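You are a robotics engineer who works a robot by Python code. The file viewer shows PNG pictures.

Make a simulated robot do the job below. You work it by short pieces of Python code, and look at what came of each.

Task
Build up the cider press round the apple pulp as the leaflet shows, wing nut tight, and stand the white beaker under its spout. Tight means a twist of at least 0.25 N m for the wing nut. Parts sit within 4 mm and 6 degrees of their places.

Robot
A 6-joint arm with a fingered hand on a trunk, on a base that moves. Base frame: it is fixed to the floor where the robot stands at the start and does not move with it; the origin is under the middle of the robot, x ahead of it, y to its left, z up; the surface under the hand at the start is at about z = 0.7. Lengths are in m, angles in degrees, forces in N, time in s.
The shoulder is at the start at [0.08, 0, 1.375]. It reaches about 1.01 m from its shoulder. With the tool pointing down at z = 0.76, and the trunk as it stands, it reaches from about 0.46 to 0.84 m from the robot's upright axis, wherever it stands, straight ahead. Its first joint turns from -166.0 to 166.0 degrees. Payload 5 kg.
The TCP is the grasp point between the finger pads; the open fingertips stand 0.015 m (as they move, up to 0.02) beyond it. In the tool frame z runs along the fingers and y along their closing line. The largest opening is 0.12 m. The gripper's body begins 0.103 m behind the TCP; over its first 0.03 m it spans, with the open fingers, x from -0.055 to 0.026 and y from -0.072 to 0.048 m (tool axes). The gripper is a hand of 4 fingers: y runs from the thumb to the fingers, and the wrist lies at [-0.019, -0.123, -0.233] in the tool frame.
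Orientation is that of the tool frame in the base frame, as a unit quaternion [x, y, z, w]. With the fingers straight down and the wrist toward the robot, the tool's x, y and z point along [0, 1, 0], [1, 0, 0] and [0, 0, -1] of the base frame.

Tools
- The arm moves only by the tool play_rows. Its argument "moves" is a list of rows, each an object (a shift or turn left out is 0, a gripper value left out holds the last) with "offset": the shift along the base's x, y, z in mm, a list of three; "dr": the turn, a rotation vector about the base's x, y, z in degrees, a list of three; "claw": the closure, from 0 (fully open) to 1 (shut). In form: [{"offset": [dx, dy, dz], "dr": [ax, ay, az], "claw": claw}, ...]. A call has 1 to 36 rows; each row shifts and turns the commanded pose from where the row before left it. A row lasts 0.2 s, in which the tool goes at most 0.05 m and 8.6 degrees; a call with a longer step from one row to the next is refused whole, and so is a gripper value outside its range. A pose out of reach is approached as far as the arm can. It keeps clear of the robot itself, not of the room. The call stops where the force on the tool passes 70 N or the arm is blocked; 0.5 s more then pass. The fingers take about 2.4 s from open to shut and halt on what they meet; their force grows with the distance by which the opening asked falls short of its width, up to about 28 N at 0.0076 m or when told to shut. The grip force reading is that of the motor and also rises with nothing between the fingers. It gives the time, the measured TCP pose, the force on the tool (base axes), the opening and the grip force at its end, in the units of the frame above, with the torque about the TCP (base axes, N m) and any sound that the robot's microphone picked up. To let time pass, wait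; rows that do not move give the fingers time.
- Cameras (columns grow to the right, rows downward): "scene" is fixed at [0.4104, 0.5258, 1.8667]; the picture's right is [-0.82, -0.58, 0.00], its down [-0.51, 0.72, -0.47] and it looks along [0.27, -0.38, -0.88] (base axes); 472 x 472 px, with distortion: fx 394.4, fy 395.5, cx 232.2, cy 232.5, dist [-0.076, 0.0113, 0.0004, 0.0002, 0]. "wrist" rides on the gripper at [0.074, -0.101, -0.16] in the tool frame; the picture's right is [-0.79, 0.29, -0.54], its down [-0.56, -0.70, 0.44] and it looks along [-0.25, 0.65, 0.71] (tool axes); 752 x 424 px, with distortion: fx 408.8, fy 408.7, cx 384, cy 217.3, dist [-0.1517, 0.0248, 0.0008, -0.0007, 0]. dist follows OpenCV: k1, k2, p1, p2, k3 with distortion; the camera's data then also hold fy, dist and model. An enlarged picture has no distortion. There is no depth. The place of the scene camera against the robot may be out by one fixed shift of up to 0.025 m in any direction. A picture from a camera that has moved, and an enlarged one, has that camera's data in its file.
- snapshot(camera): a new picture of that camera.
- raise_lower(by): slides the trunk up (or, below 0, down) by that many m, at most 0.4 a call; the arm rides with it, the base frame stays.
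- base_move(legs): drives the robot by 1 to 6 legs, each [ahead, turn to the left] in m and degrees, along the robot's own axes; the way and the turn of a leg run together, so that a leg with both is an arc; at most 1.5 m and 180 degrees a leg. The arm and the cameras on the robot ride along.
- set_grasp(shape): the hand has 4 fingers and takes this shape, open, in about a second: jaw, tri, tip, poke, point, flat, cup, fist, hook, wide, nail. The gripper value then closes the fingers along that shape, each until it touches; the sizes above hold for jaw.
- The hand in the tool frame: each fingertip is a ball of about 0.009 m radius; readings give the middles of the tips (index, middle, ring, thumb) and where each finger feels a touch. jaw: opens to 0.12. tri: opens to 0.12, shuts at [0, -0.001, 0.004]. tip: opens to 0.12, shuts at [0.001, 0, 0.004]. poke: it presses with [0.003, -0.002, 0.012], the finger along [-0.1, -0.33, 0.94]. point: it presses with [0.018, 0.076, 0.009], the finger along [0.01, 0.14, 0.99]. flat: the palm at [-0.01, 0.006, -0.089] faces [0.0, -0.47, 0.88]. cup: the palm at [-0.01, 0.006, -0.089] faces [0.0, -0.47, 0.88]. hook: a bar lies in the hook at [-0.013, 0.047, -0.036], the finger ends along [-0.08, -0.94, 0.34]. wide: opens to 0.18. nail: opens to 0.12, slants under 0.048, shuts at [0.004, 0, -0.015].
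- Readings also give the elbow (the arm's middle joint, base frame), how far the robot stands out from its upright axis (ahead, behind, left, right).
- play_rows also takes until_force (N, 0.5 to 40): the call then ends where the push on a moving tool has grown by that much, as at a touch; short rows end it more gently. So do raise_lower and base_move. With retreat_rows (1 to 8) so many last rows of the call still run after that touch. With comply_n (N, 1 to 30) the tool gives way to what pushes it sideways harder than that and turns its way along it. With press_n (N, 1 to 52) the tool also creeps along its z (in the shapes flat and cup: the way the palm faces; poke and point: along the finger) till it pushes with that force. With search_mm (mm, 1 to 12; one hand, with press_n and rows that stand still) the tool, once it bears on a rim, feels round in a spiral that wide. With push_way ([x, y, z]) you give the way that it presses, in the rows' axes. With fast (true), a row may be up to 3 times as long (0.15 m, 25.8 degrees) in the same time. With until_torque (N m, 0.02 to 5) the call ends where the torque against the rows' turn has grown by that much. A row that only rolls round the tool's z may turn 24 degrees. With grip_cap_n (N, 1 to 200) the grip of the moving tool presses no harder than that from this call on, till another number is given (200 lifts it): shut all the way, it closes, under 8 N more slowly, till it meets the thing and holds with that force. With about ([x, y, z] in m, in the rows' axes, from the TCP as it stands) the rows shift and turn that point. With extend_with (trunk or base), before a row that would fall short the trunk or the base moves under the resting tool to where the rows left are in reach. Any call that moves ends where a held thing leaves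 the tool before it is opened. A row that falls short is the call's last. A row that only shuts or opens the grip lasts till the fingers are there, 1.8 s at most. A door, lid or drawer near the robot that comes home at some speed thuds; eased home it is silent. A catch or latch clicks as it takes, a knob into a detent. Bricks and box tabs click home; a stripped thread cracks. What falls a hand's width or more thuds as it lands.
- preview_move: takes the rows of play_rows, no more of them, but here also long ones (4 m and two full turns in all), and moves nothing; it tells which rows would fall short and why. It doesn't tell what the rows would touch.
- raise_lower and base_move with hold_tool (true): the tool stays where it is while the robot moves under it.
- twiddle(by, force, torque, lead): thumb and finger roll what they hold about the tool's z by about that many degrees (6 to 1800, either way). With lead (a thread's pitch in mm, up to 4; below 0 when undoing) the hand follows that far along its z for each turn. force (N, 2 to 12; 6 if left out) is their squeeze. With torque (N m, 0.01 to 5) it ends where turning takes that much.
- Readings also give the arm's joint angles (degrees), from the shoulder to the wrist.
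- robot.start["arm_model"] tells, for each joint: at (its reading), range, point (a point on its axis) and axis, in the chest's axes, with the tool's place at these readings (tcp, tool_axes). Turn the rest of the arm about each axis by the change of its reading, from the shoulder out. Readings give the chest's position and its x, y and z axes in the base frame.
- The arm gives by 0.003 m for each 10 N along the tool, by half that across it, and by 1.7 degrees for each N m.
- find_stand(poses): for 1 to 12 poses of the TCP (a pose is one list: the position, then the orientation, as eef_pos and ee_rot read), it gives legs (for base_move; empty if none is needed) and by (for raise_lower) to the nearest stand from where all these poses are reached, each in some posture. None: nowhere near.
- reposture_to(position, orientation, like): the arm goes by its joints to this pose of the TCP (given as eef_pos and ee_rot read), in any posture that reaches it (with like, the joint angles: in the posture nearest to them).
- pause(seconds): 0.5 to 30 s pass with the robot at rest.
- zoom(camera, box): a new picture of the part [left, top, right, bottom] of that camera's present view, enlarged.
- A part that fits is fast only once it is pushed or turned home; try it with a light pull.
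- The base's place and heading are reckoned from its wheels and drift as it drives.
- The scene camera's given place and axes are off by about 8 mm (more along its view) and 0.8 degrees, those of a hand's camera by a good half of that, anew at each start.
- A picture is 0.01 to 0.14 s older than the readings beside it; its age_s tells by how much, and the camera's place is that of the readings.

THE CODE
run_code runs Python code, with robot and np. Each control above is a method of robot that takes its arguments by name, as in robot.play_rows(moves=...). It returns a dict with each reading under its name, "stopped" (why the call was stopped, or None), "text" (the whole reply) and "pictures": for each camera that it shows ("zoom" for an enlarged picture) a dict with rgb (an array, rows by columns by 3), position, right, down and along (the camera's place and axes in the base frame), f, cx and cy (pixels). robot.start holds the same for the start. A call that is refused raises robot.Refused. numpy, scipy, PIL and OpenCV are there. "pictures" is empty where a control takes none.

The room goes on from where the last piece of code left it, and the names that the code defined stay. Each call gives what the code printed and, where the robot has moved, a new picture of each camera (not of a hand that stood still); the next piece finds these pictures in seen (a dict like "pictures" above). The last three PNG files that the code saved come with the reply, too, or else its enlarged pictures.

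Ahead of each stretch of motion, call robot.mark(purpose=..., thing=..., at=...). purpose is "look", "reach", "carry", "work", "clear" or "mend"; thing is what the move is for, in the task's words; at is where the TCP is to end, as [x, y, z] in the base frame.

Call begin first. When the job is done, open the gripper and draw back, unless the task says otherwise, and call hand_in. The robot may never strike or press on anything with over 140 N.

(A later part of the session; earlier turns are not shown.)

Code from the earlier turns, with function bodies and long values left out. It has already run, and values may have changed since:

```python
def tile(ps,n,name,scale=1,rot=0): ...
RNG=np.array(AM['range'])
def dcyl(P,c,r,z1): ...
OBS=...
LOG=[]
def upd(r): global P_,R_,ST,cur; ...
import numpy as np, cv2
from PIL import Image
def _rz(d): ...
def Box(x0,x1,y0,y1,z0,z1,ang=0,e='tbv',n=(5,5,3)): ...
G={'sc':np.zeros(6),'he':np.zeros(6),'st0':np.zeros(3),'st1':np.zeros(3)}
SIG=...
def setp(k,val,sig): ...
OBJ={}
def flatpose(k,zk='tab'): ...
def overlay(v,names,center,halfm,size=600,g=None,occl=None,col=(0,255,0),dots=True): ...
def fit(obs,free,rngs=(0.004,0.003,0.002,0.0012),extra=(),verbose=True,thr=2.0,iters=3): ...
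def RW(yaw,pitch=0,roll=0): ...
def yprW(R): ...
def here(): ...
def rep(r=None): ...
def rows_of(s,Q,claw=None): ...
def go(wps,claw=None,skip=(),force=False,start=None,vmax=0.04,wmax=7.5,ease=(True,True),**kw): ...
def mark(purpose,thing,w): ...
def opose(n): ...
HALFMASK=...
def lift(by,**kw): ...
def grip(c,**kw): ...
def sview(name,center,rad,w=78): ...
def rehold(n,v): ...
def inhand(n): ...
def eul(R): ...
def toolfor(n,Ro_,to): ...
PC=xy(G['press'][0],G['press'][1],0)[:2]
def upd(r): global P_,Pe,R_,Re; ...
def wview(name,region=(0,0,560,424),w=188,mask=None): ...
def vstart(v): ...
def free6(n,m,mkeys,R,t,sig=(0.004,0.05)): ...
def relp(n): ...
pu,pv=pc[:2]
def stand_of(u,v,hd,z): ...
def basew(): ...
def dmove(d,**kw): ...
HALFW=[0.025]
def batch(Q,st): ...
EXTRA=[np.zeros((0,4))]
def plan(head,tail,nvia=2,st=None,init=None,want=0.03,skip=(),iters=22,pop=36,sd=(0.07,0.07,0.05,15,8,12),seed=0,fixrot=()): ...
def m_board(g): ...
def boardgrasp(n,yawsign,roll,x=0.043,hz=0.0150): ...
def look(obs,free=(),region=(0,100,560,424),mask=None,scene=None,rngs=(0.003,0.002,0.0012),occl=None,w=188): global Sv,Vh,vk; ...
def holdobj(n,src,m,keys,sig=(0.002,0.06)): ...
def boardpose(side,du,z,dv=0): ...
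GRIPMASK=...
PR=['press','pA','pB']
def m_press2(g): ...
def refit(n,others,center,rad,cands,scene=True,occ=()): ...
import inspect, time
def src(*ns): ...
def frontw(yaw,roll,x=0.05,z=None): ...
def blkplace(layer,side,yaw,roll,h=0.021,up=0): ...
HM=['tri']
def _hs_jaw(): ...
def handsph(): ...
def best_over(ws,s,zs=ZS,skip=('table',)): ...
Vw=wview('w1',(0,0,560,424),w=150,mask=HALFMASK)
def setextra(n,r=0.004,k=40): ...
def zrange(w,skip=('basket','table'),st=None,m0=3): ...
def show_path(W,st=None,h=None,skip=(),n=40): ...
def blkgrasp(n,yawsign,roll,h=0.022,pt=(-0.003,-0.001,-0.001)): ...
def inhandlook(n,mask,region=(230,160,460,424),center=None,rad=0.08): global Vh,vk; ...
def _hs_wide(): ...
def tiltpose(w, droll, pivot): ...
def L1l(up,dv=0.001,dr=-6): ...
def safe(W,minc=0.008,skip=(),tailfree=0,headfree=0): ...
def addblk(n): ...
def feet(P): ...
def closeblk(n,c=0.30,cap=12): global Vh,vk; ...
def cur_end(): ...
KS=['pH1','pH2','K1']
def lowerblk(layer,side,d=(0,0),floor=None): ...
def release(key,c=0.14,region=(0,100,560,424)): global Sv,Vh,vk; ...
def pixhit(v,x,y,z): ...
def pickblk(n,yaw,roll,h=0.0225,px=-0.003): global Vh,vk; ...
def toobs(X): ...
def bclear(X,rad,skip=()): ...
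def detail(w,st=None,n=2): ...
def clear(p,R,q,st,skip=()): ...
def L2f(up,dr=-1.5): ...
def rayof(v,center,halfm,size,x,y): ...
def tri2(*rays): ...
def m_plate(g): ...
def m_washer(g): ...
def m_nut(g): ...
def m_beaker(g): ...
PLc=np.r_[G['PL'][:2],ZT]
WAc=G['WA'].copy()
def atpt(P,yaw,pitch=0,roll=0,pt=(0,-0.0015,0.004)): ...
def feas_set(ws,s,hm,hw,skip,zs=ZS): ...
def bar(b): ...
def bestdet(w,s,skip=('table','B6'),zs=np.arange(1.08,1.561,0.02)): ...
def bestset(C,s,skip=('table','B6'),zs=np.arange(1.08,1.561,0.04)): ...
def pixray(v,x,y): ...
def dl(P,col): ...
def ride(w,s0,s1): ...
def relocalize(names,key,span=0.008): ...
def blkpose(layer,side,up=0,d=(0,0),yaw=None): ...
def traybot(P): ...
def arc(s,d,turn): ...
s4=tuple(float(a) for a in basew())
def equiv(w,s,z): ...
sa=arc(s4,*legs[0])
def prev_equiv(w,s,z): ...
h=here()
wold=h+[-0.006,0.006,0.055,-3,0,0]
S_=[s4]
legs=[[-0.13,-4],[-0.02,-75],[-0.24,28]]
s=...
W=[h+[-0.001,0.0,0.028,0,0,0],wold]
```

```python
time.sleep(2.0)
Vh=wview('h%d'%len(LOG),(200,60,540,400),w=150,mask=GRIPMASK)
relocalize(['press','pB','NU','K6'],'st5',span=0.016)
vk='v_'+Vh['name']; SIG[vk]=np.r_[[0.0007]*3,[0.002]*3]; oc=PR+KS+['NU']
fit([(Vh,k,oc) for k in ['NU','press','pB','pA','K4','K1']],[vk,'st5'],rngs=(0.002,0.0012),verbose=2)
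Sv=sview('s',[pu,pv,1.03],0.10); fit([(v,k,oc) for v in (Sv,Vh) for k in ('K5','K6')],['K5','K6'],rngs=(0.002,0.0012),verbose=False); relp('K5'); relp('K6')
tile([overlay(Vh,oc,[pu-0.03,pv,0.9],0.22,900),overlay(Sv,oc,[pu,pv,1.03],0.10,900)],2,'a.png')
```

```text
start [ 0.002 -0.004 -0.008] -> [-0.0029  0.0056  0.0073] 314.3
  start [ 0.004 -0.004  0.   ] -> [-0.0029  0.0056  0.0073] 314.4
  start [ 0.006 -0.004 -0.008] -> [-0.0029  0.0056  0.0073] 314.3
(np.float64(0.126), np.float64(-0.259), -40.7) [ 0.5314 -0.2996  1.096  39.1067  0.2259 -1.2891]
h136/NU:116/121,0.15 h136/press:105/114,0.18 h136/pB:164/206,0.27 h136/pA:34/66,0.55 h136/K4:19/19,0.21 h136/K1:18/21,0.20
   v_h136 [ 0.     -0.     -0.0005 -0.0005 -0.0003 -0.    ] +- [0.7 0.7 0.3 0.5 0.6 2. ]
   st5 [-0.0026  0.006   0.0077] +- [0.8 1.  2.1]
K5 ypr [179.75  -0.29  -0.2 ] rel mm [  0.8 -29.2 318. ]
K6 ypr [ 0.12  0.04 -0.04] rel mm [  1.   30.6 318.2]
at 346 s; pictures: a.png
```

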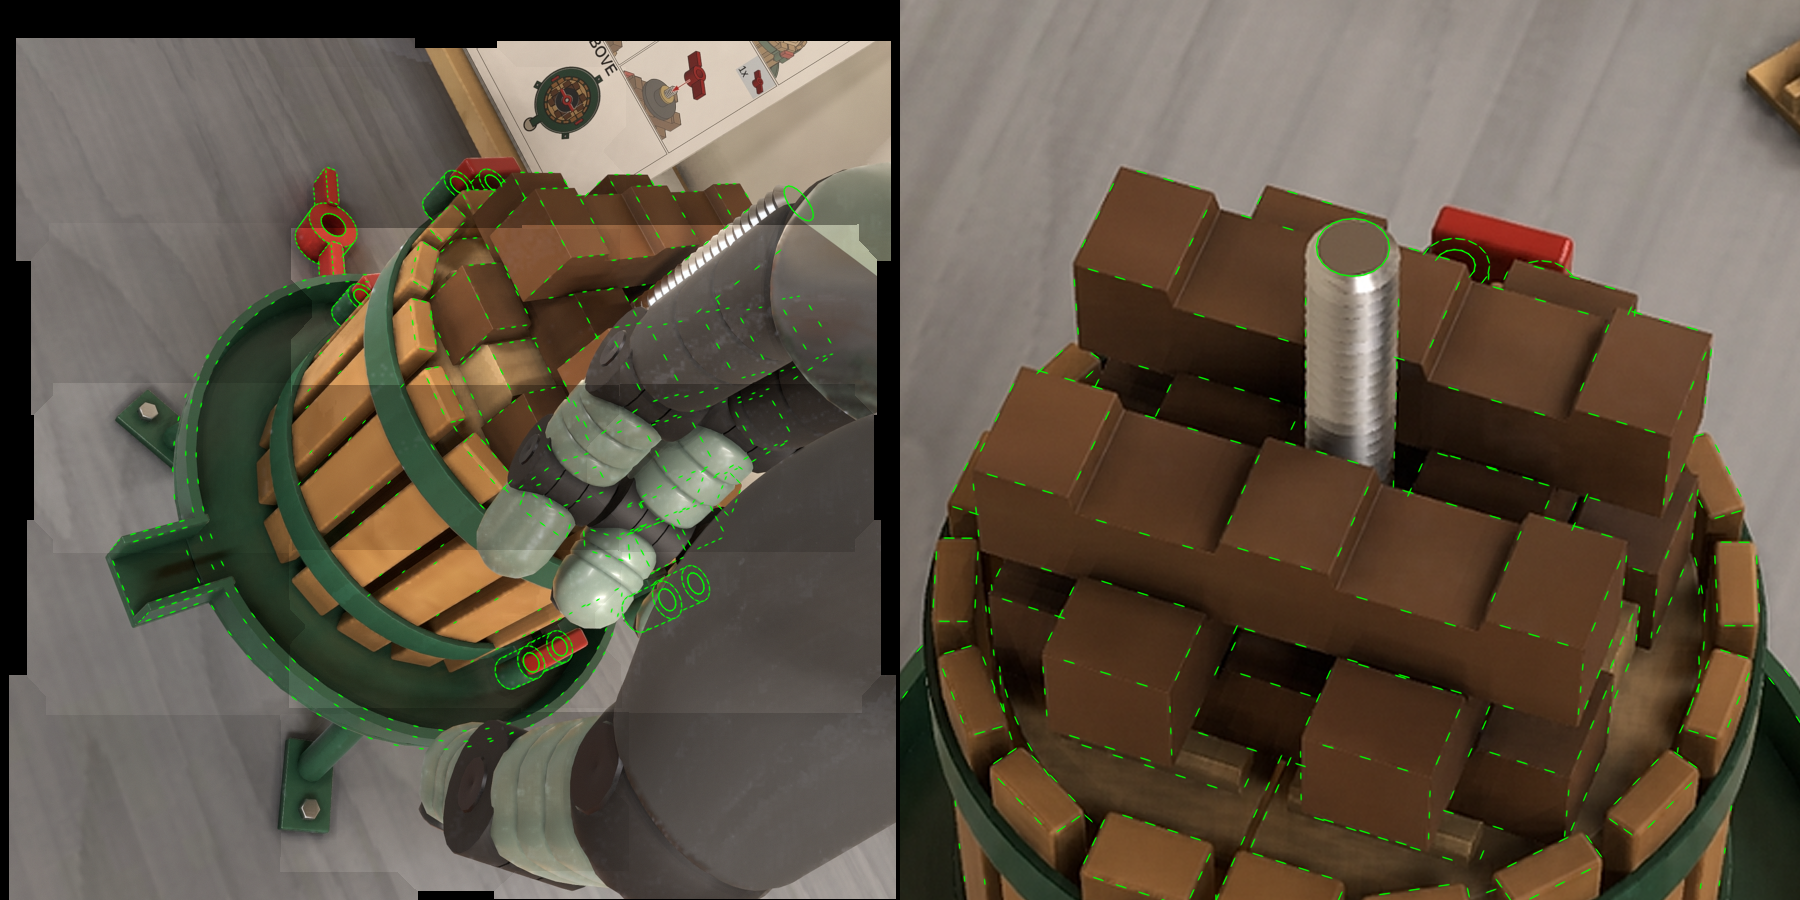

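```python
HM[0]='tri'; HALFW[0]=0.04
for z in (1.46,1.48,1.50,1.52,1.555):
    st=ST[:3]+(z,)
    print(z,'plate',[np.round(batch([atpt(PLc+[0,0,0.02],y,2)],st)[0][0][[3,5]]).tolist() for y in (-35,-10,10)],'wash',np.round(batch([atpt(WAc,-35.6,2)],st)[0][0][[3,5]]),batch([atpt(WAc,-35.6,2)],st)[1],'top',[np.round(batch([atpt([pu,pv,1.135],y,2)],st)[0][0][[3,5]]).tolist() for y in (-10,10,30)])
```

```text
1.46 plate [[77.0, -40.0], [71.0, -50.0], [63.0, -61.0]] wash [ 53. -33.] [0.] top [[120.0, -109.0], [120.0, -107.0], [117.0, -107.0]]
1.48 plate [[72.0, -37.0], [66.0, -47.0], [57.0, -58.0]] wash [ 46. -28.] [0.] top [[119.0, -106.0], [120.0, -104.0], [116.0, -105.0]]
1.5 plate [[66.0, -33.0], [60.0, -43.0], [50.0, -55.0]] wash [ 37. -23.] [0.] top [[118.0, -103.0], [118.0, -101.0], [115.0, -102.0]]
1.52 plate [[61.0, -29.0], [54.0, -39.0], [42.0, -51.0]] wash [ 22. -13.] [0.0049] top [[117.0, -100.0], [117.0, -97.0], [114.0, -99.0]]
1.555 plate [[48.0, -20.0], [39.0, -32.0], [14.0, -40.0]] wash [14. -7.] [0.032] top [[114.0, -94.0], [115.0, -92.0], [112.0, -94.0]]
at 346 s; pictures: none, as the robot has not moved
```

```python
def hubgrasp(c,h,yaw,pitch=2.0): return atpt(np.array(c)+[0,0,h],yaw,pitch,0,pt=(0,-0.0011,0.0042))
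gP=hubgrasp(PLc,0.0200,-10); dz=ST[3]-1.48; pre=gP+[0,0,0.035+dz,0,0,0]
upd(robot.set_grasp(shape='tri')); HM[0]='tri'; HALFW[0]=0.05
W=[[0.565,-0.50,1.0,10,1,0],pre]; safe(W,0.03)
go(W,claw=0.48,force=True); lift(-dz); HALFW[0]=0.04
look(['PL','hol'],region=(150,120,520,424),mask=HALFMASK,w=150); print(cur['fingertips'])
Image.fromarray(overlay(Vh,['PL','WA','hol'],PLc+[0.02,0,0.02],0.09,800)).save('a.png')
```

```text
clear [101 101 106 116 129 145 153 158 166 176 173 180 190 206 213 193 174 154 133 111] plate min 100 margin 4.1 elb [ 75. 137.] q6 [-103.  -53.] over 0.0
rows 13 joint margin 4.8 min elbow 75 max dq 8 clear (0.101, 'K5', 0)  [] qend [  8.   6.   0.  75.  29. -53. -50.]
t 350.0 stop None W [ 0.5928 -0.6219  0.8352] [-10.1   1.8   0.3] F [-0.2 -0.4 -0.2] T [-0.01 -0.01  0.02] w 0.0629 gf 0.0 trunk 1.555 q [7.7, 6.0, 0.0, 75.1, 29.3, -52.8, -50.2]
   > joints allow a turn about the tool's z of: [150.0, -80.0]
   err [-1.5  0.6 -0.6] [-0.12 -0.22  0.25]
t 351.5 stop None W [ 0.5936 -0.6216  0.7601] [-10.1   1.8   0.2] F [-0.7  0.4 -1.2] T [-0.02  0.04 -0.02] w 0.0629 gf 0.1 trunk 1.480 q [7.6, 6.0, 0.0, 75.3, 29.2, -52.9, -50.0]
h139/PL:126/140,0.07
   v_h139 [ 0.0005 -0.0006 -0.0001 -0.0001 -0.     -0.    ] +- [0.4 0.4 0.5 1.8 1.8 2. ]
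[[0.012, 0.0414, 0.005], [-0.0107, 0.0408, 0.0049], [-0.0332, -0.0084, -0.0661], [0.0, -0.0416, 0.0028]]
at 352 s; pictures: scene, wrist, a.png
```

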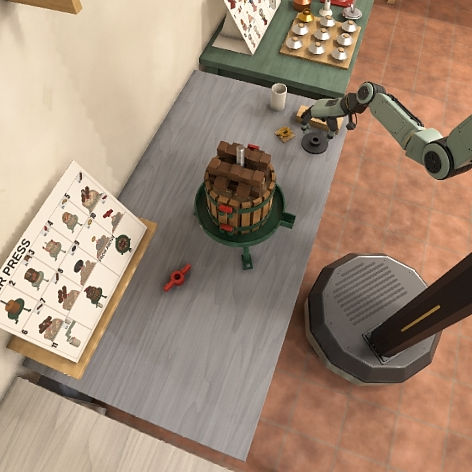

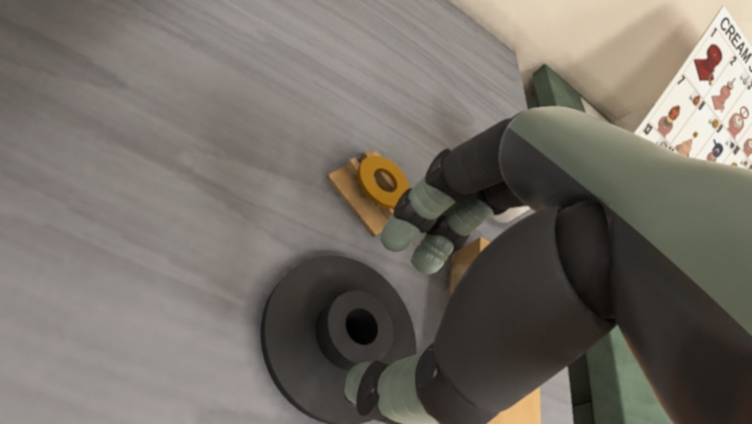

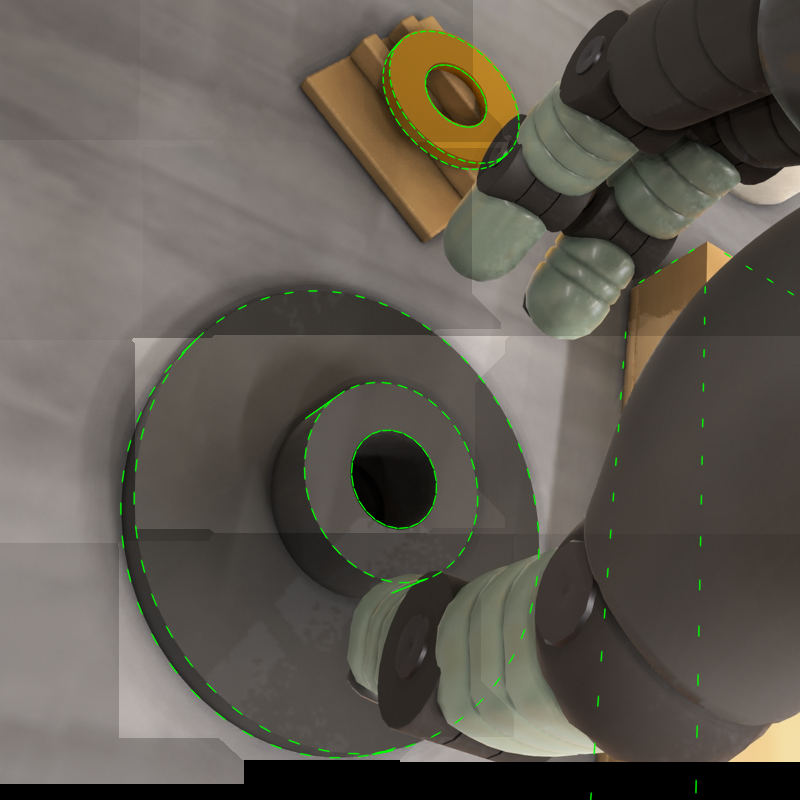

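```python
Vpl=Vh
def hubgrasp(c,h,yaw,pitch=2.0): return atpt(np.array(c)+[0,0,h],yaw,pitch,0,pt=(0.0003,-0.0011,0.0042))
gP=hubgrasp(PLc,0.0198,-10); OBS.pop('plate')
go([gP],claw=0.55,start=vstart(Vh),vmax=0.02,skip=('table',))
look(['PL'],region=(230,160,520,424),mask=HALFMASK,w=150); e=vstart(Vh)-gP; print('err',np.round(e[:3]*1e3,1),np.round(e[3:],2))
w=vstart(Vh); print(np.round(np.array(cur['fingertips'])@RW(*w[3:]).T+w[:3]-PLc,4))
Image.fromarray(overlay(Vh,['PL'],PLc+[0.0,0,0.02],0.06,800)).save('a.png')
```

```text
rows 4 joint margin 22.9 min elbow 66 max dq 3 clear (0.039, 'holder', 3)  [] qend [  8.   8.   0.  66.  32. -47. -55.]
t 352.6 stop None W [ 0.595  -0.6227  0.7246] [-10.1   1.9  -0.2] F [0.3 0.8 1.8] T [-0.01  0.08 -0.01] w 0.0538 gf 0.0 trunk 1.480 q [7.6, 7.8, 0.0, 66.7, 32.0, -46.8, -54.6]
   > touch: [-, -, -, [0.0055, -0.0408, 0.0154]]
   > joints allow a turn about the tool's z of: [130.0, -60.0]
   err [0.8 0.1 0.1] [-0.07 -0.1  -0.2 ]
h140/PL:110/114,0.08
   v_h140 [-0.0003 -0.0003  0.0003 -0.0002  0.0002 -0.0002] +- [0.4 0.4 0.5 1.9 1.9 2. ]
err [ 0.5 -0.3  0.4] [-0.08 -0.11 -0.21]
[[ 0.0382  0.0043  0.0213]
 [ 0.0351 -0.0176  0.0209]
 [-0.0148 -0.032   0.0892]
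 [-0.0341  0.0056  0.021 ]]
at 353 s; pictures: scene, wrist, a.png
```

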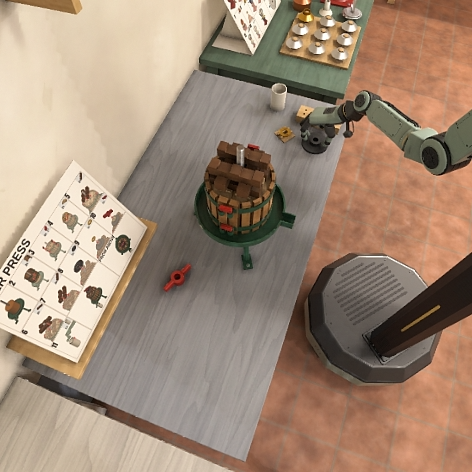

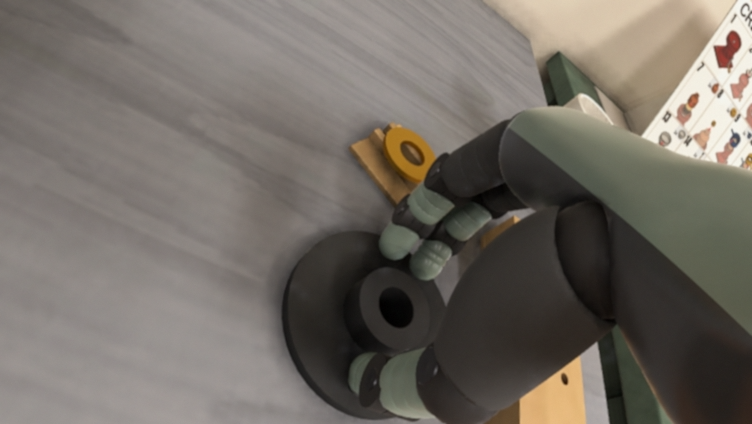

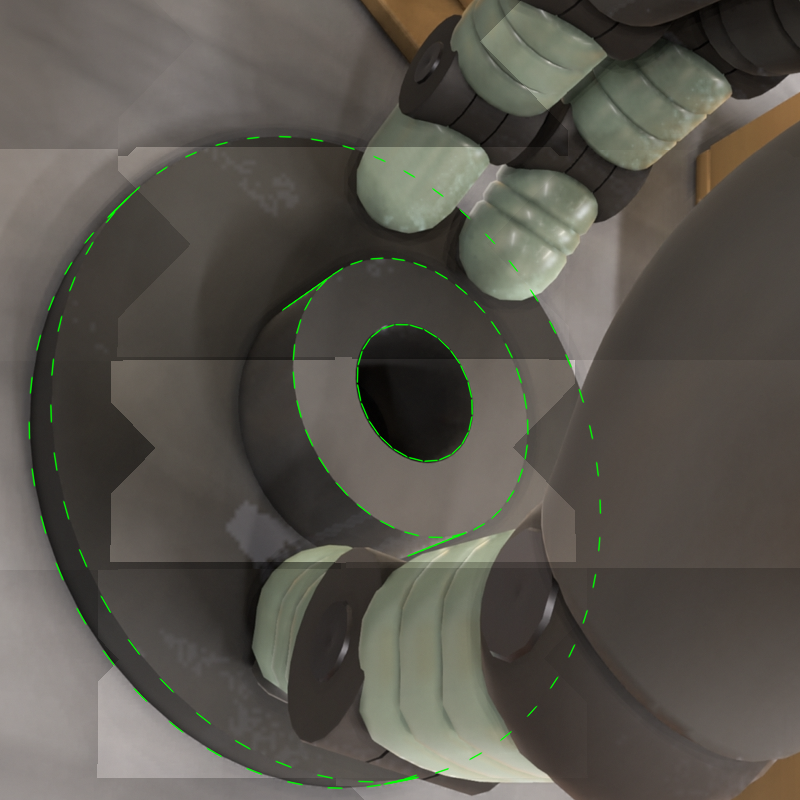

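```python
w=vstart(Vh); R=RW(*w[3:]); piv=w[:3]+R@[0,-0.041,0.0154]; R2=RW(w[3],0.2,0); w2=np.r_[piv-R2@[0,-0.041,0.0154]+[-0.0004,0.0003,0.0001],w[3],0.2,0]; print(w2-w)
rows=rows_of(w,[w2]); rows+=[{'claw':0.74}]
upd(robot.play_rows(moves=rows,grip_cap_n=22)); rep(); print(cur['fingertips'])
holdobj('hP','PL',m_plate,['pld']); vprev=vk
Vh=wview('h%d'%len(LOG),(230,180,520,424),w=150,mask=GRIPMASK); rehold('hP',Vh); vk='v_'+Vh['name']; G[vk]=G[vprev].copy()
SIG['hP']=np.r_[[0.002]*3,0.06,0.06,0.001]
fit([(Vh,'hP',['hP'])],['hP'],rngs=(0.003,0.002,0.0012))
Rin,tin=inhand('hP'); print(np.round((np.array(cur['fingertips'])-tin)@Rin,4)); R,t=opose('hP'); print(eul(R),t-PLc)
Image.fromarray(overlay(Vh,['hP'],PLc+[0.0,0,0.02],0.06,800)).save('a.png')
```

```text
[ 0.0001  0.0002 -0.0011  0.     -1.6917  0.2107]
t 354.3 stop None W [ 0.5941 -0.6221  0.7233] [-10.1   0.3   0.2] F [-0.8  1.2  2.5] T [-0.01  0.11  0.01] w 0.0342 gf 15.4 trunk 1.480 q [7.2, 8.5, 0.0, 66.3, 30.2, -47.9, -52.8]
   > touch: [[0.0083, 0.0189, 0.0043], [-0.0082, 0.0177, 0.0038], -, [0.0005, -0.0228, 0.0053]]
   > joints allow a turn about the tool's z of: [130.0, -60.0]
[[0.0103, 0.0239, 0.0041], [-0.0118, 0.0238, 0.0042], [-0.0333, -0.0077, -0.0716], [0.0006, -0.029, 0.0027]]
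in hand [ 0.     -0.0006  0.0232]
h141/hP:101/103,0.09
   hP [ 0.0003  0.0002  0.0001 -0.0064 -0.0084  0.    ] +- [ 0.3  0.2  0.5 11.6 13.4  1. ]
[[ 0.0255  0.0055  0.0193]
 [ 0.0215 -0.0162  0.019 ]
 [-0.0134 -0.0327  0.0945]
 [-0.0283  0.0052  0.0207]]
[-0.   -0.28 -0.54] [ 0.0004  0.0001 -0.0001]
at 354 s; pictures: scene, wrist, a.png
```

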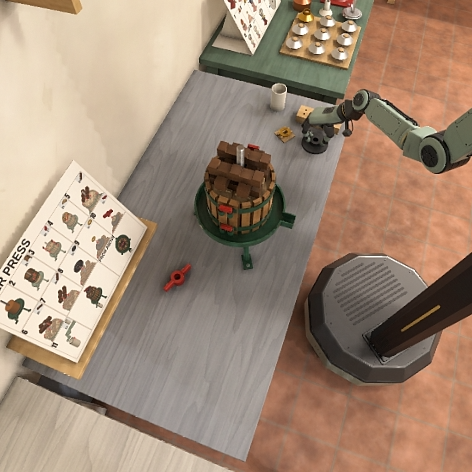

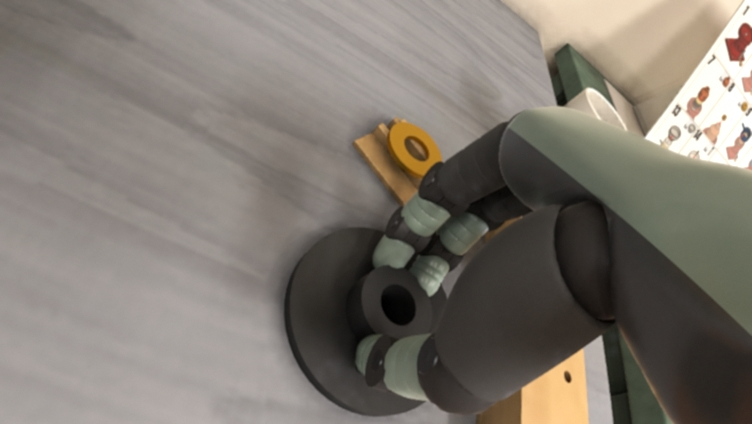

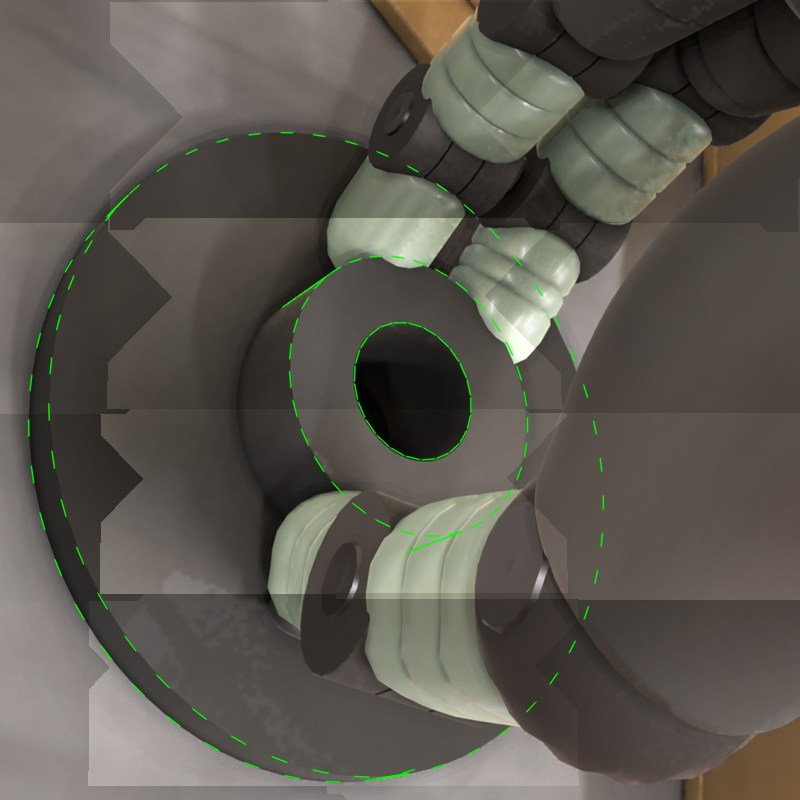

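```python
def stackpose(n,z,yaw,d=(0,0),lvl=True):
    Rin,tin=inhand(n); a=yprW(Rin.T)[0]; return toolfor(n,_rz(yaw-a),np.array([pu+d[0],pv+d[1],z]))
mark('carry','black plate',stackpose('hP',1.0486,10))
upd(robot.play_rows(moves=[{'claw':0.765},dmove([0,0,6]),dmove([0,0,12]),dmove([0,0,12]),dmove([0,0,0]),dmove([0,0,0])])); rep(); print(cur['fingertips'])
inhandlook('hP',GRIPMASK,region=(230,180,520,424),rad=0.06)
Rin,tin=inhand('hP'); print(np.round((np.array(cur['fingertips'])-tin)@Rin,4))
```

```text
t 355.8 stop None W [ 0.5939 -0.6228  0.7522] [-10.1   0.5   0.3] F [-0.3 -0.6 -5.8] T [-0.02 -0.   -0.03] w 0.0325 gf 16.8 trunk 1.479 q [7.3, 6.8, 0.0, 73.5, 28.2, -52.7, -49.5]
   > mean force: [-0.17, 0.3, -4.57]
   > touch: [[0.0092, 0.0198, 0.0037], [-0.008, 0.0186, 0.0041], -, [0.0006, -0.0199, 0.0028]]
   > joints allow a turn about the tool's z of: [140.0, -70.0]
[[0.0119, 0.0237, 0.0034], [-0.012, 0.024, 0.005], [-0.0327, -0.005, -0.0773], [-0.0004, -0.0268, 0.0044]]
h142/hP:97/103,0.09
   hP [ 0.0003  0.0005  0.0008 -0.0049  0.0106  0.    ] +- [ 0.3  0.2  0.5 11.3 13.6  1. ]
hP [ 0.05 -0.57  0.58] [ 0.5942 -0.6221  0.7282]
[[ 0.0253  0.0071  0.0206]
 [ 0.0214 -0.0165  0.0192]
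 [-0.0108 -0.0312  0.1016]
 [-0.0266  0.0038  0.0196]]
at 356 s; pictures: scene, wrist, a.png
```

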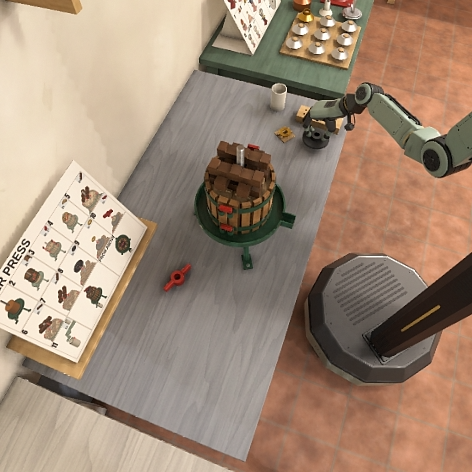

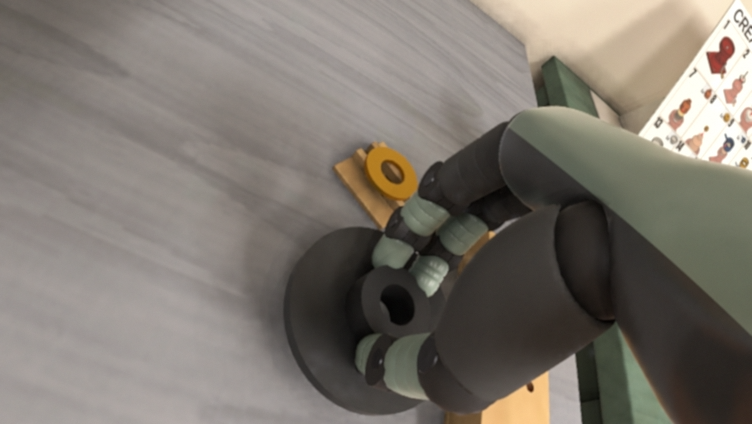

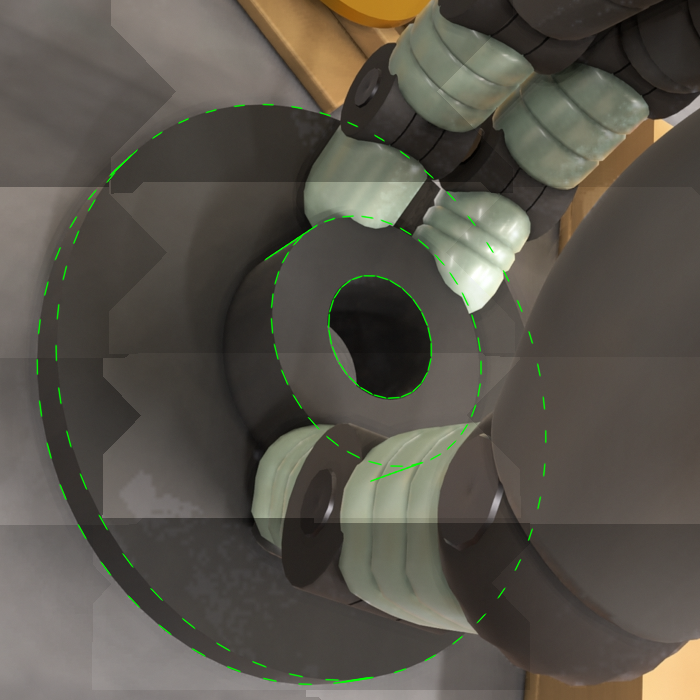

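```python
upd(robot.pause(seconds=2.0)); rep(); print(cur['fingertips'])
inhandlook('hP',GRIPMASK,region=(230,180,520,424),rad=0.06)
Rin,tin=inhand('hP'); print(np.round((np.array(cur['fingertips'])-tin)@Rin,4))
```

```text
t 357.8 stop None W [ 0.594  -0.623   0.7522] [-10.1   0.5   0.2] F [-0.7  0.4 -6.1] T [0.   0.01 0.  ] w 0.032 gf 14.6 trunk 1.479 q [7.3, 6.8, 0.0, 73.5, 28.2, -52.6, -49.5]
   > mean force: [-0.01, 0.07, -5.52]
   > touch: [[0.0085, 0.0193, 0.0056], [-0.0079, 0.0194, 0.0049], -, [-0.0003, -0.0201, 0.0029]]
[[0.011, 0.0248, 0.0056], [-0.012, 0.024, 0.005], [-0.0327, -0.005, -0.0773], [0.0006, -0.027, 0.0036]]
h143/hP:98/104,0.08
   hP [ 0.0004  0.0006  0.0011  0.0029 -0.007   0.    ] +- [ 0.3  0.2  0.5 11.2 13.4  1. ]
hP [ 0.03  0.03 -0.36] [ 0.5943 -0.6226  0.7279]
[[ 0.0261  0.006   0.019 ]
 [ 0.0213 -0.0165  0.0194]
 [-0.0117 -0.0325  0.1012]
 [-0.0267  0.0049  0.0205]]
at 358 s; pictures: scene, wrist, a.png
```

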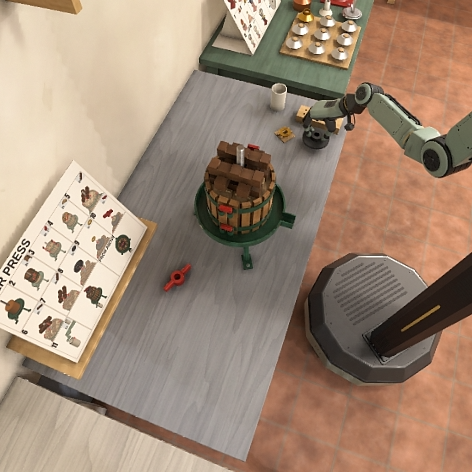

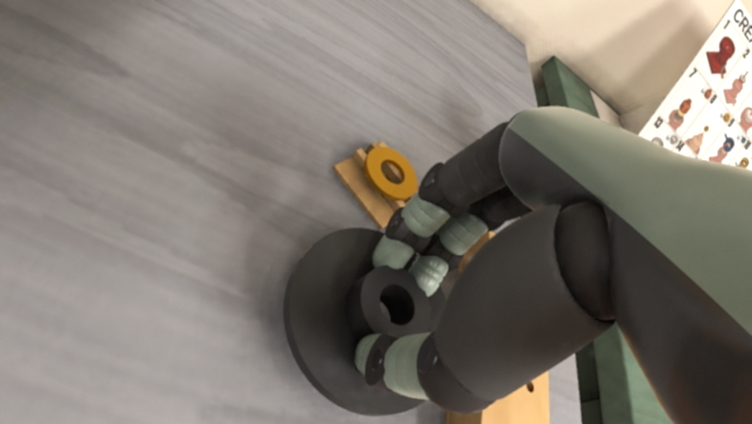

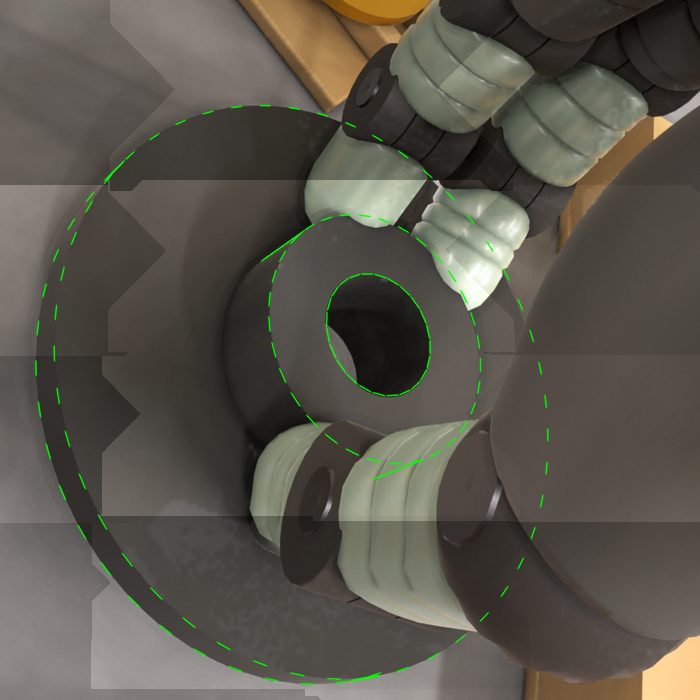

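```python
HALFW[0]=0.026; setextra('hP',0.0,30); h=here()
wA=stackpose('hP',1.107,5); print(wA)
W=[[0.61,-0.575,0.90,-8,0.4,0],[0.665,-0.40,1.10,-2,0.4,0],wA+[-0.012,-0.045,0.012,-1,0,0],wA]
safe(W,0.006)
go(W,claw=0.80,force=True,vmax=0.04,grip_cap_n=20)
def lookstack(n,z,mask=GRIPMASK,scene=True,region=(100,100,560,424),rad=0.085):
    global Vh,Sv,vk
    Vh=wview('h%d'%len(LOG),region,w=150,mask=mask); rehold(n,Vh); vk='v_'+Vh['name']; SIG[vk]=np.r_[[0.002]*3,[0.002]*3]; oth=PR+KS; oc_=[n]+oth
    O=[(Vh,k,oc_) for k in oc_]
    fit(O,[vk,n],rngs=(0.003,0.002),verbose=False)
    if scene: Sv=sview('s',[pu,pv,z],rad); O.append((Sv,n,oc_))
    fit(O,[vk,n],rngs=(0.0015,0.001),verbose=2); relp(n)
    Rin,tin=inhand(n); print(np.round((np.array(cur['fingertips'])-tin)@Rin,4))
    tile([overlay(v,oc_,[pu,pv,z],rad,800) for v in ([Vh,Sv] if scene else [Vh])],2 if scene else 1,'a.png')
lookstack('hP',1.10)
```

```text
[ 0.7377 -0.1977  1.1313  5.      0.4976  0.5892]
clear [ 27  44  74 107 139 170 195 176 158 150 131 117 109 104  90  75  57  29  20  24] spindle min 20 margin 6.3 elb [ 73. 129.] q6 [-109.  -53.] over 0.0
rows 19 joint margin 6.4 min elbow 77 max dq 8 clear (0.046, 'spindle', 18)  [] qend [ -52.   23.    0.  119.   -3. -105.    4.]
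t 362.6 stop None W [ 0.7369 -0.1971  1.1319] [5.  0.5 0.4] F [-0.4 -1.2 -5.6] T [0.05 0.02 0.03] w 0.0302 gf 19.8 trunk 1.478 q [-51.6, 23.0, 0.0, 119.3, -3.4, -104.8, 4.1]
   > touch: [[0.0088, 0.0196, 0.005], [-0.0079, 0.019, 0.0049], -, [-0.0001, -0.0198, 0.0044]]
   > joints allow a turn about the tool's z of: [40.0, -70.0]
   err [-0.8  0.7  0.6] [ 0.05  0.03 -0.17]
h144/hP:92/103,0.10 h144/press:23/95,0.08 h144/pA:76/129,0.25 h144/pB:104/210,0.22 h144/pH1:17/17,0.13 h144/pH2:22/52,0.34 h144/K1:19/19,0.24 h144/K3:22/22,0.10 h144/K4:28/37,0.10 h144/K5:5/28,0.05 h144/K6:46/46,0.06 s/hP:126/169,0.11
   v_h144 [-0.0001  0.0001 -0.0001 -0.0001 -0.0007 -0.0003] +- [0.3 0.4 0.3 0.9 0.9 1.2]
   hP [0.0003 0.0002 0.0018 0.0043 0.0172 0.    ] +- [0.2 0.2 0.4 7.1 5.5 1. ]
hP ypr [14.69 -0.2   1.19] rel mm [ -1.2   1.  406.6]
[[ 0.0265  0.0068  0.0201]
 [ 0.0211 -0.0151  0.0194]
 [-0.0111 -0.0305  0.1027]
 [-0.0273  0.0043  0.0214]]
at 363 s; pictures: scene, wrist, a.png
```

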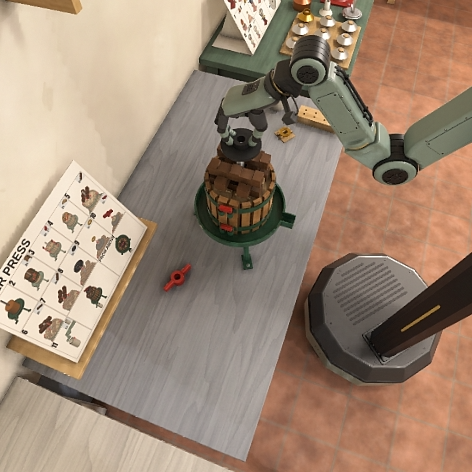

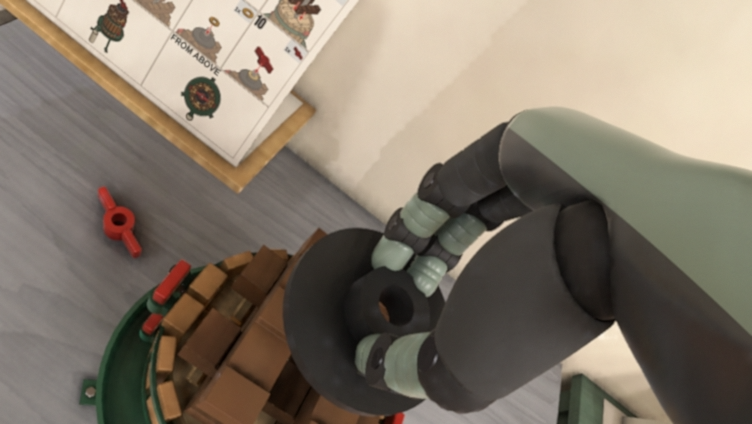

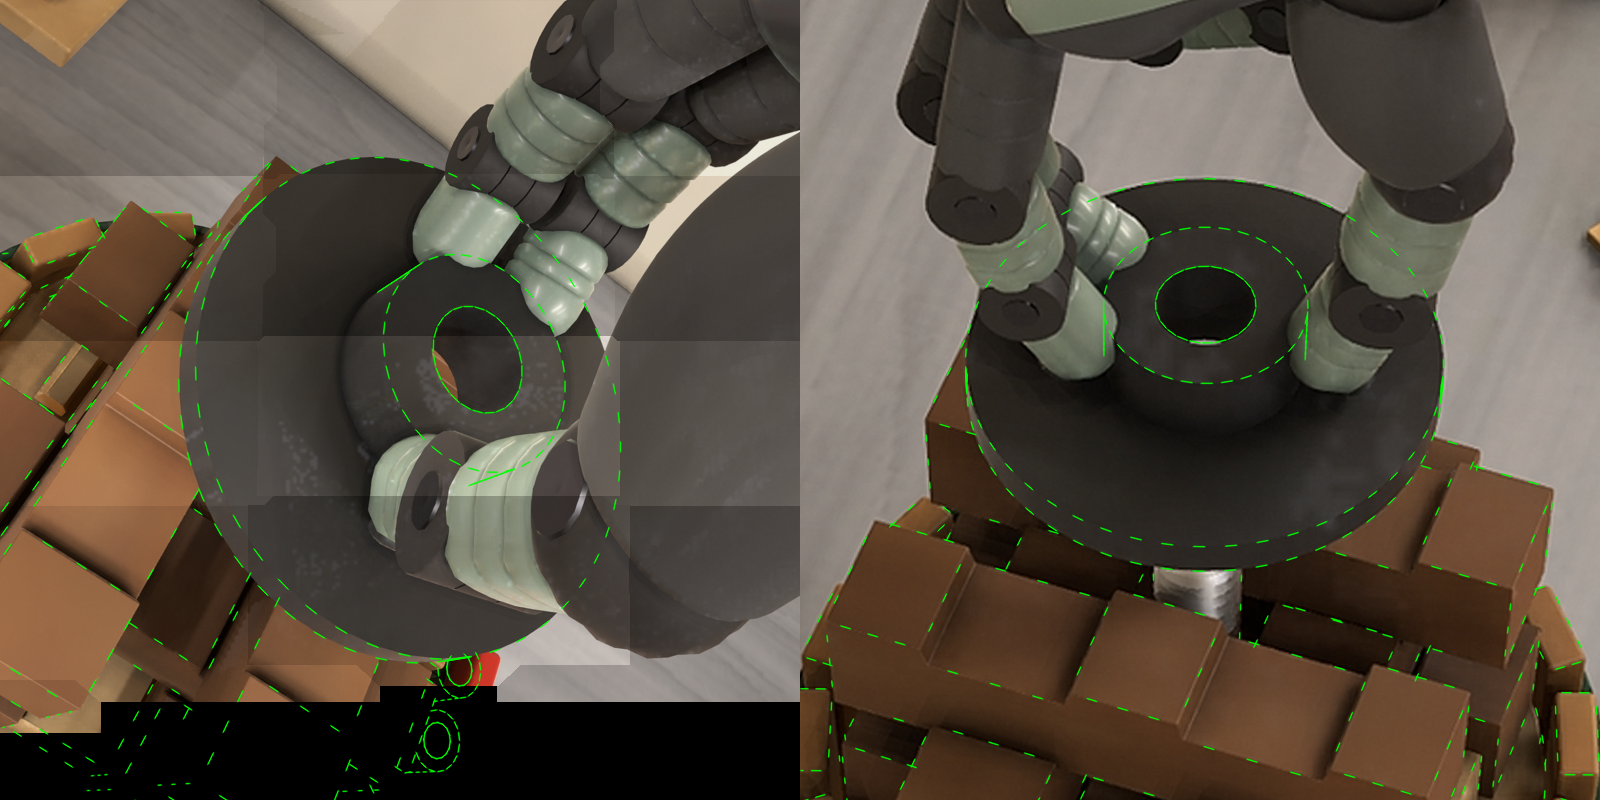

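```python
w1=stackpose('hP',1.1015,5); w2=stackpose('hP',1.0486-0.004,5); print(w1-vstart(Vh))
go([w1,w1+[0,0,-0.01,0,0,0],w2],start=vstart(Vh),until_force=4,force=True,vmax=0.02,ease=(False,False))
lookstack('hP',opose('hP')[1][2] if False else here()[2]-0.02)
```

```text
[ 0.0011 -0.0005 -0.0055 -0.0311  0.011  -1.2046]
rows 4 joint margin 12.5 min elbow 115 max dq 2 clear (0.017, 'spindle', 3)  [] qend [-52.  17.   0. 115.  -5. -95.   4.]
t 366.0 stop stopped in row 4: the force on the tool changed by as much as was asked; the commanded pose now lies on the row's line, as far along as the tool got W [ 0.7388 -0.1973  1.0727] [ 5.   0.3 -0.9] F [-0.1 -0.4 -4. ] T [ 0.02 -0.06  0.  ] w 0.0301 gf 19.9 trunk 1.478 q [-52.2, 17.7, 0.0, 115.1, -4.7, -95.7, 4.2]
   > touch: [[0.0094, 0.0188, 0.0055], [-0.0078, 0.0179, 0.0047], -, [-0.0005, -0.0204, 0.0045]]
   > joints allow a turn about the tool's z of: [60.0, -80.0]
   > stopped in row 4: the force on the tool changed by as much as was asked; the commanded pose now lies on the row's line, as far along as the tool got
   err [0.8 0.2 3.1] [ 0.04 -0.27 -0.1 ]
h145/hP:85/96,0.15 h145/press:17/92,0.09 h145/pA:78/123,0.28 h145/pB:109/197,0.22 h145/pH1:17/17,0.18 h145/pH2:22/48,0.31 h145/K1:19/19,0.12 h145/K3:22/23,0.08 h145/K4:29/33,0.11 h145/K5:3/25,0.08 h145/K6:42/44,0.08 s/hP:113/155,0.12
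   v_h145 [-0.0007 -0.0006  0.      0.0002 -0.0013 -0.0006] +- [0.3 0.3 0.3 0.9 1.1 1.2]
   hP [ 0.0005  0.0001  0.0015 -0.0018  0.0215 -0.    ] +- [0.2 0.2 0.4 7.6 6.1 1. ]
hP ypr [14.65 -0.18  0.12] rel mm [  0.2  -0.1 347.7]
[[ 0.0265  0.0066  0.0196]
 [ 0.0211 -0.0154  0.019 ]
 [-0.0105 -0.0305  0.1026]
 [-0.0272  0.004   0.0213]]
at 366 s; pictures: scene, wrist, a.png
```

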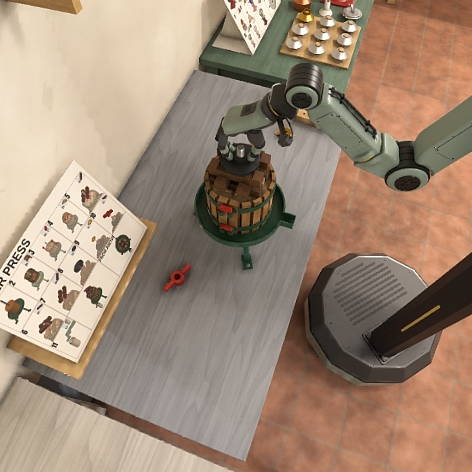

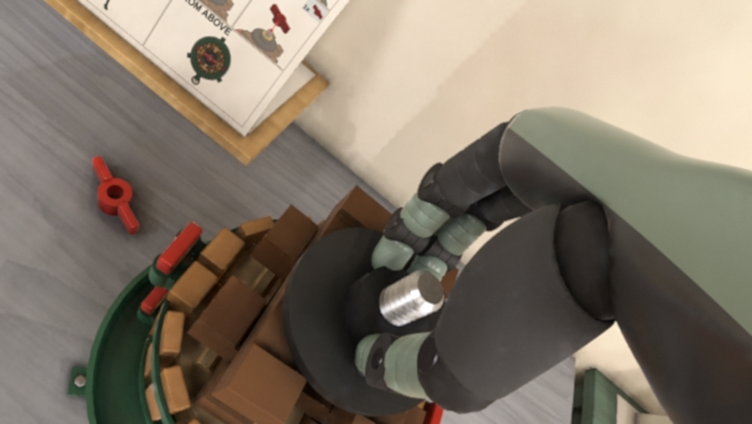

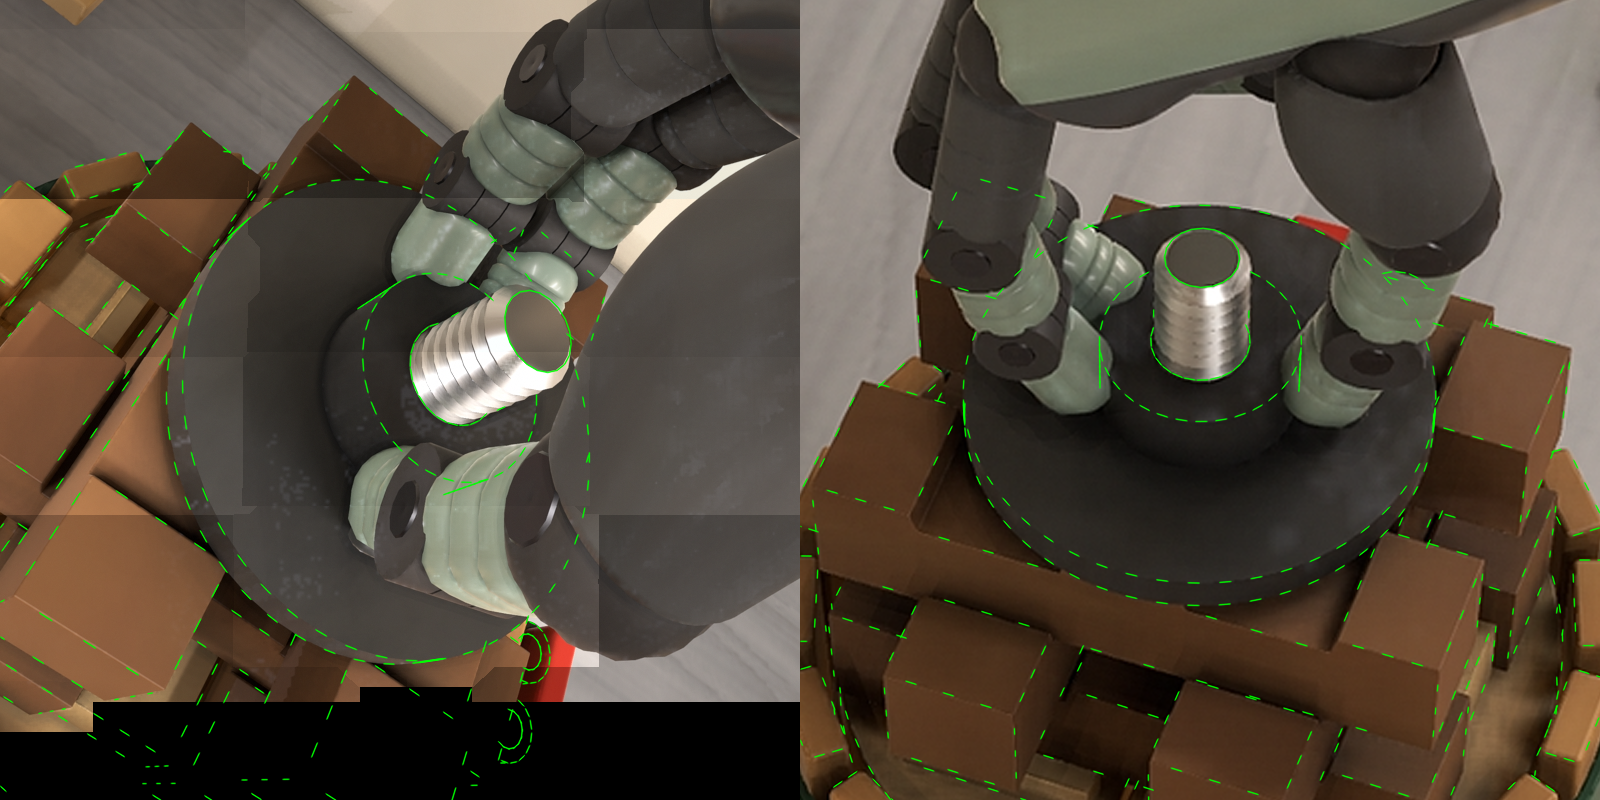

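```python
mark('clear','black plate',here()+[0,0,0.06,0,0,0])
R,t=opose('hP'); grip(0.5); free6('pP',m_plate,['pld'],np.eye(3),[pu,pv,t[2]],sig=(0.001,0.01)); KS.append('pP'); EXTRA[0]=np.zeros((0,4)); HALFW[0]=0.039
OBS['pP']=lambda P:np.maximum(np.minimum(dcyl(P,PC,0.05,1.0563),dcyl(P,PC,0.021,1.0725)),1.04-P[:,2])
def m_wst(g):
    a,b,t,l,y,w,h=g['wsd']; return [Box(-a,a,-b,b,0,t,n=(8,8,1))]+[Box(-l,l,s*y-w,s*y+w,t,h,e='tv',n=(8,1,2)) for s in (1,-1)]
setp('wsd',[0.028,0.028,0.004,0.028,0.008,0.003,0.0138],0.003); setp('WS',[WAc[0],WAc[1],np.radians(54.4)],[0.002,0.002,0.05]); OBJ['WS']=dict(m=m_wst,pose=flatpose('WS'),keys=['WS','wsd','tab'])
Sw=sview('sw',WAc,0.05,w=50)
fit([(v,'WS',['WS','WA']) for v in (Vw,Vpl,Sw)],['WS','wsd'],rngs=(0.003,0.002,0.0012,0.001))
fit([(v,'WA',['WA']) for v in (Vw,Vpl,Sw)],['WA','wad'],rngs=(0.0012,0.001))
tile([overlay(v,['WA','WS'],WAc,0.045,600) for v in (Sw,Vw,Vpl)],3,'b.png')
```

```text
t 367.5 stop None W [ 0.7373 -0.198   1.072 ] [ 5.   0.3 -0.9] F [ 0.4  1.  -0.2] T [ 0.02 -0.05 -0.01] w 0.0593 gf 0.0 trunk 1.478 q [-52.1, 17.6, 0.0, 115.2, -4.6, -95.7, 4.2]
   > mean force: [0.29, 0.19, -0.3]
   > joints allow a turn about the tool's z of: [60.0, -80.0]
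w1/WS:62/67,0.24 h139/WS:30/30,0.19 sw/WS:30/64,0.20
   WS [ 0.7121 -0.624   0.9794] +- [0.2 0.2 6.2]
   wsd [0.0282 0.0297 0.004  0.0278 0.0089 0.003  0.0133] +- [0.2 0.1 0.3 0.3 0.3 0.3 0.5]
w1/WA:104/105,0.07 h139/WA:77/77,0.08 sw/WA:67/106,0.25
   WA [ 0.7124 -0.624   0.7143] +- [0.1 0.1 0.3]
   wad [0.022  0.0039 0.0104] +- [0.1 0.3 0.1]
at 368 s; pictures: scene, wrist, b.png
```

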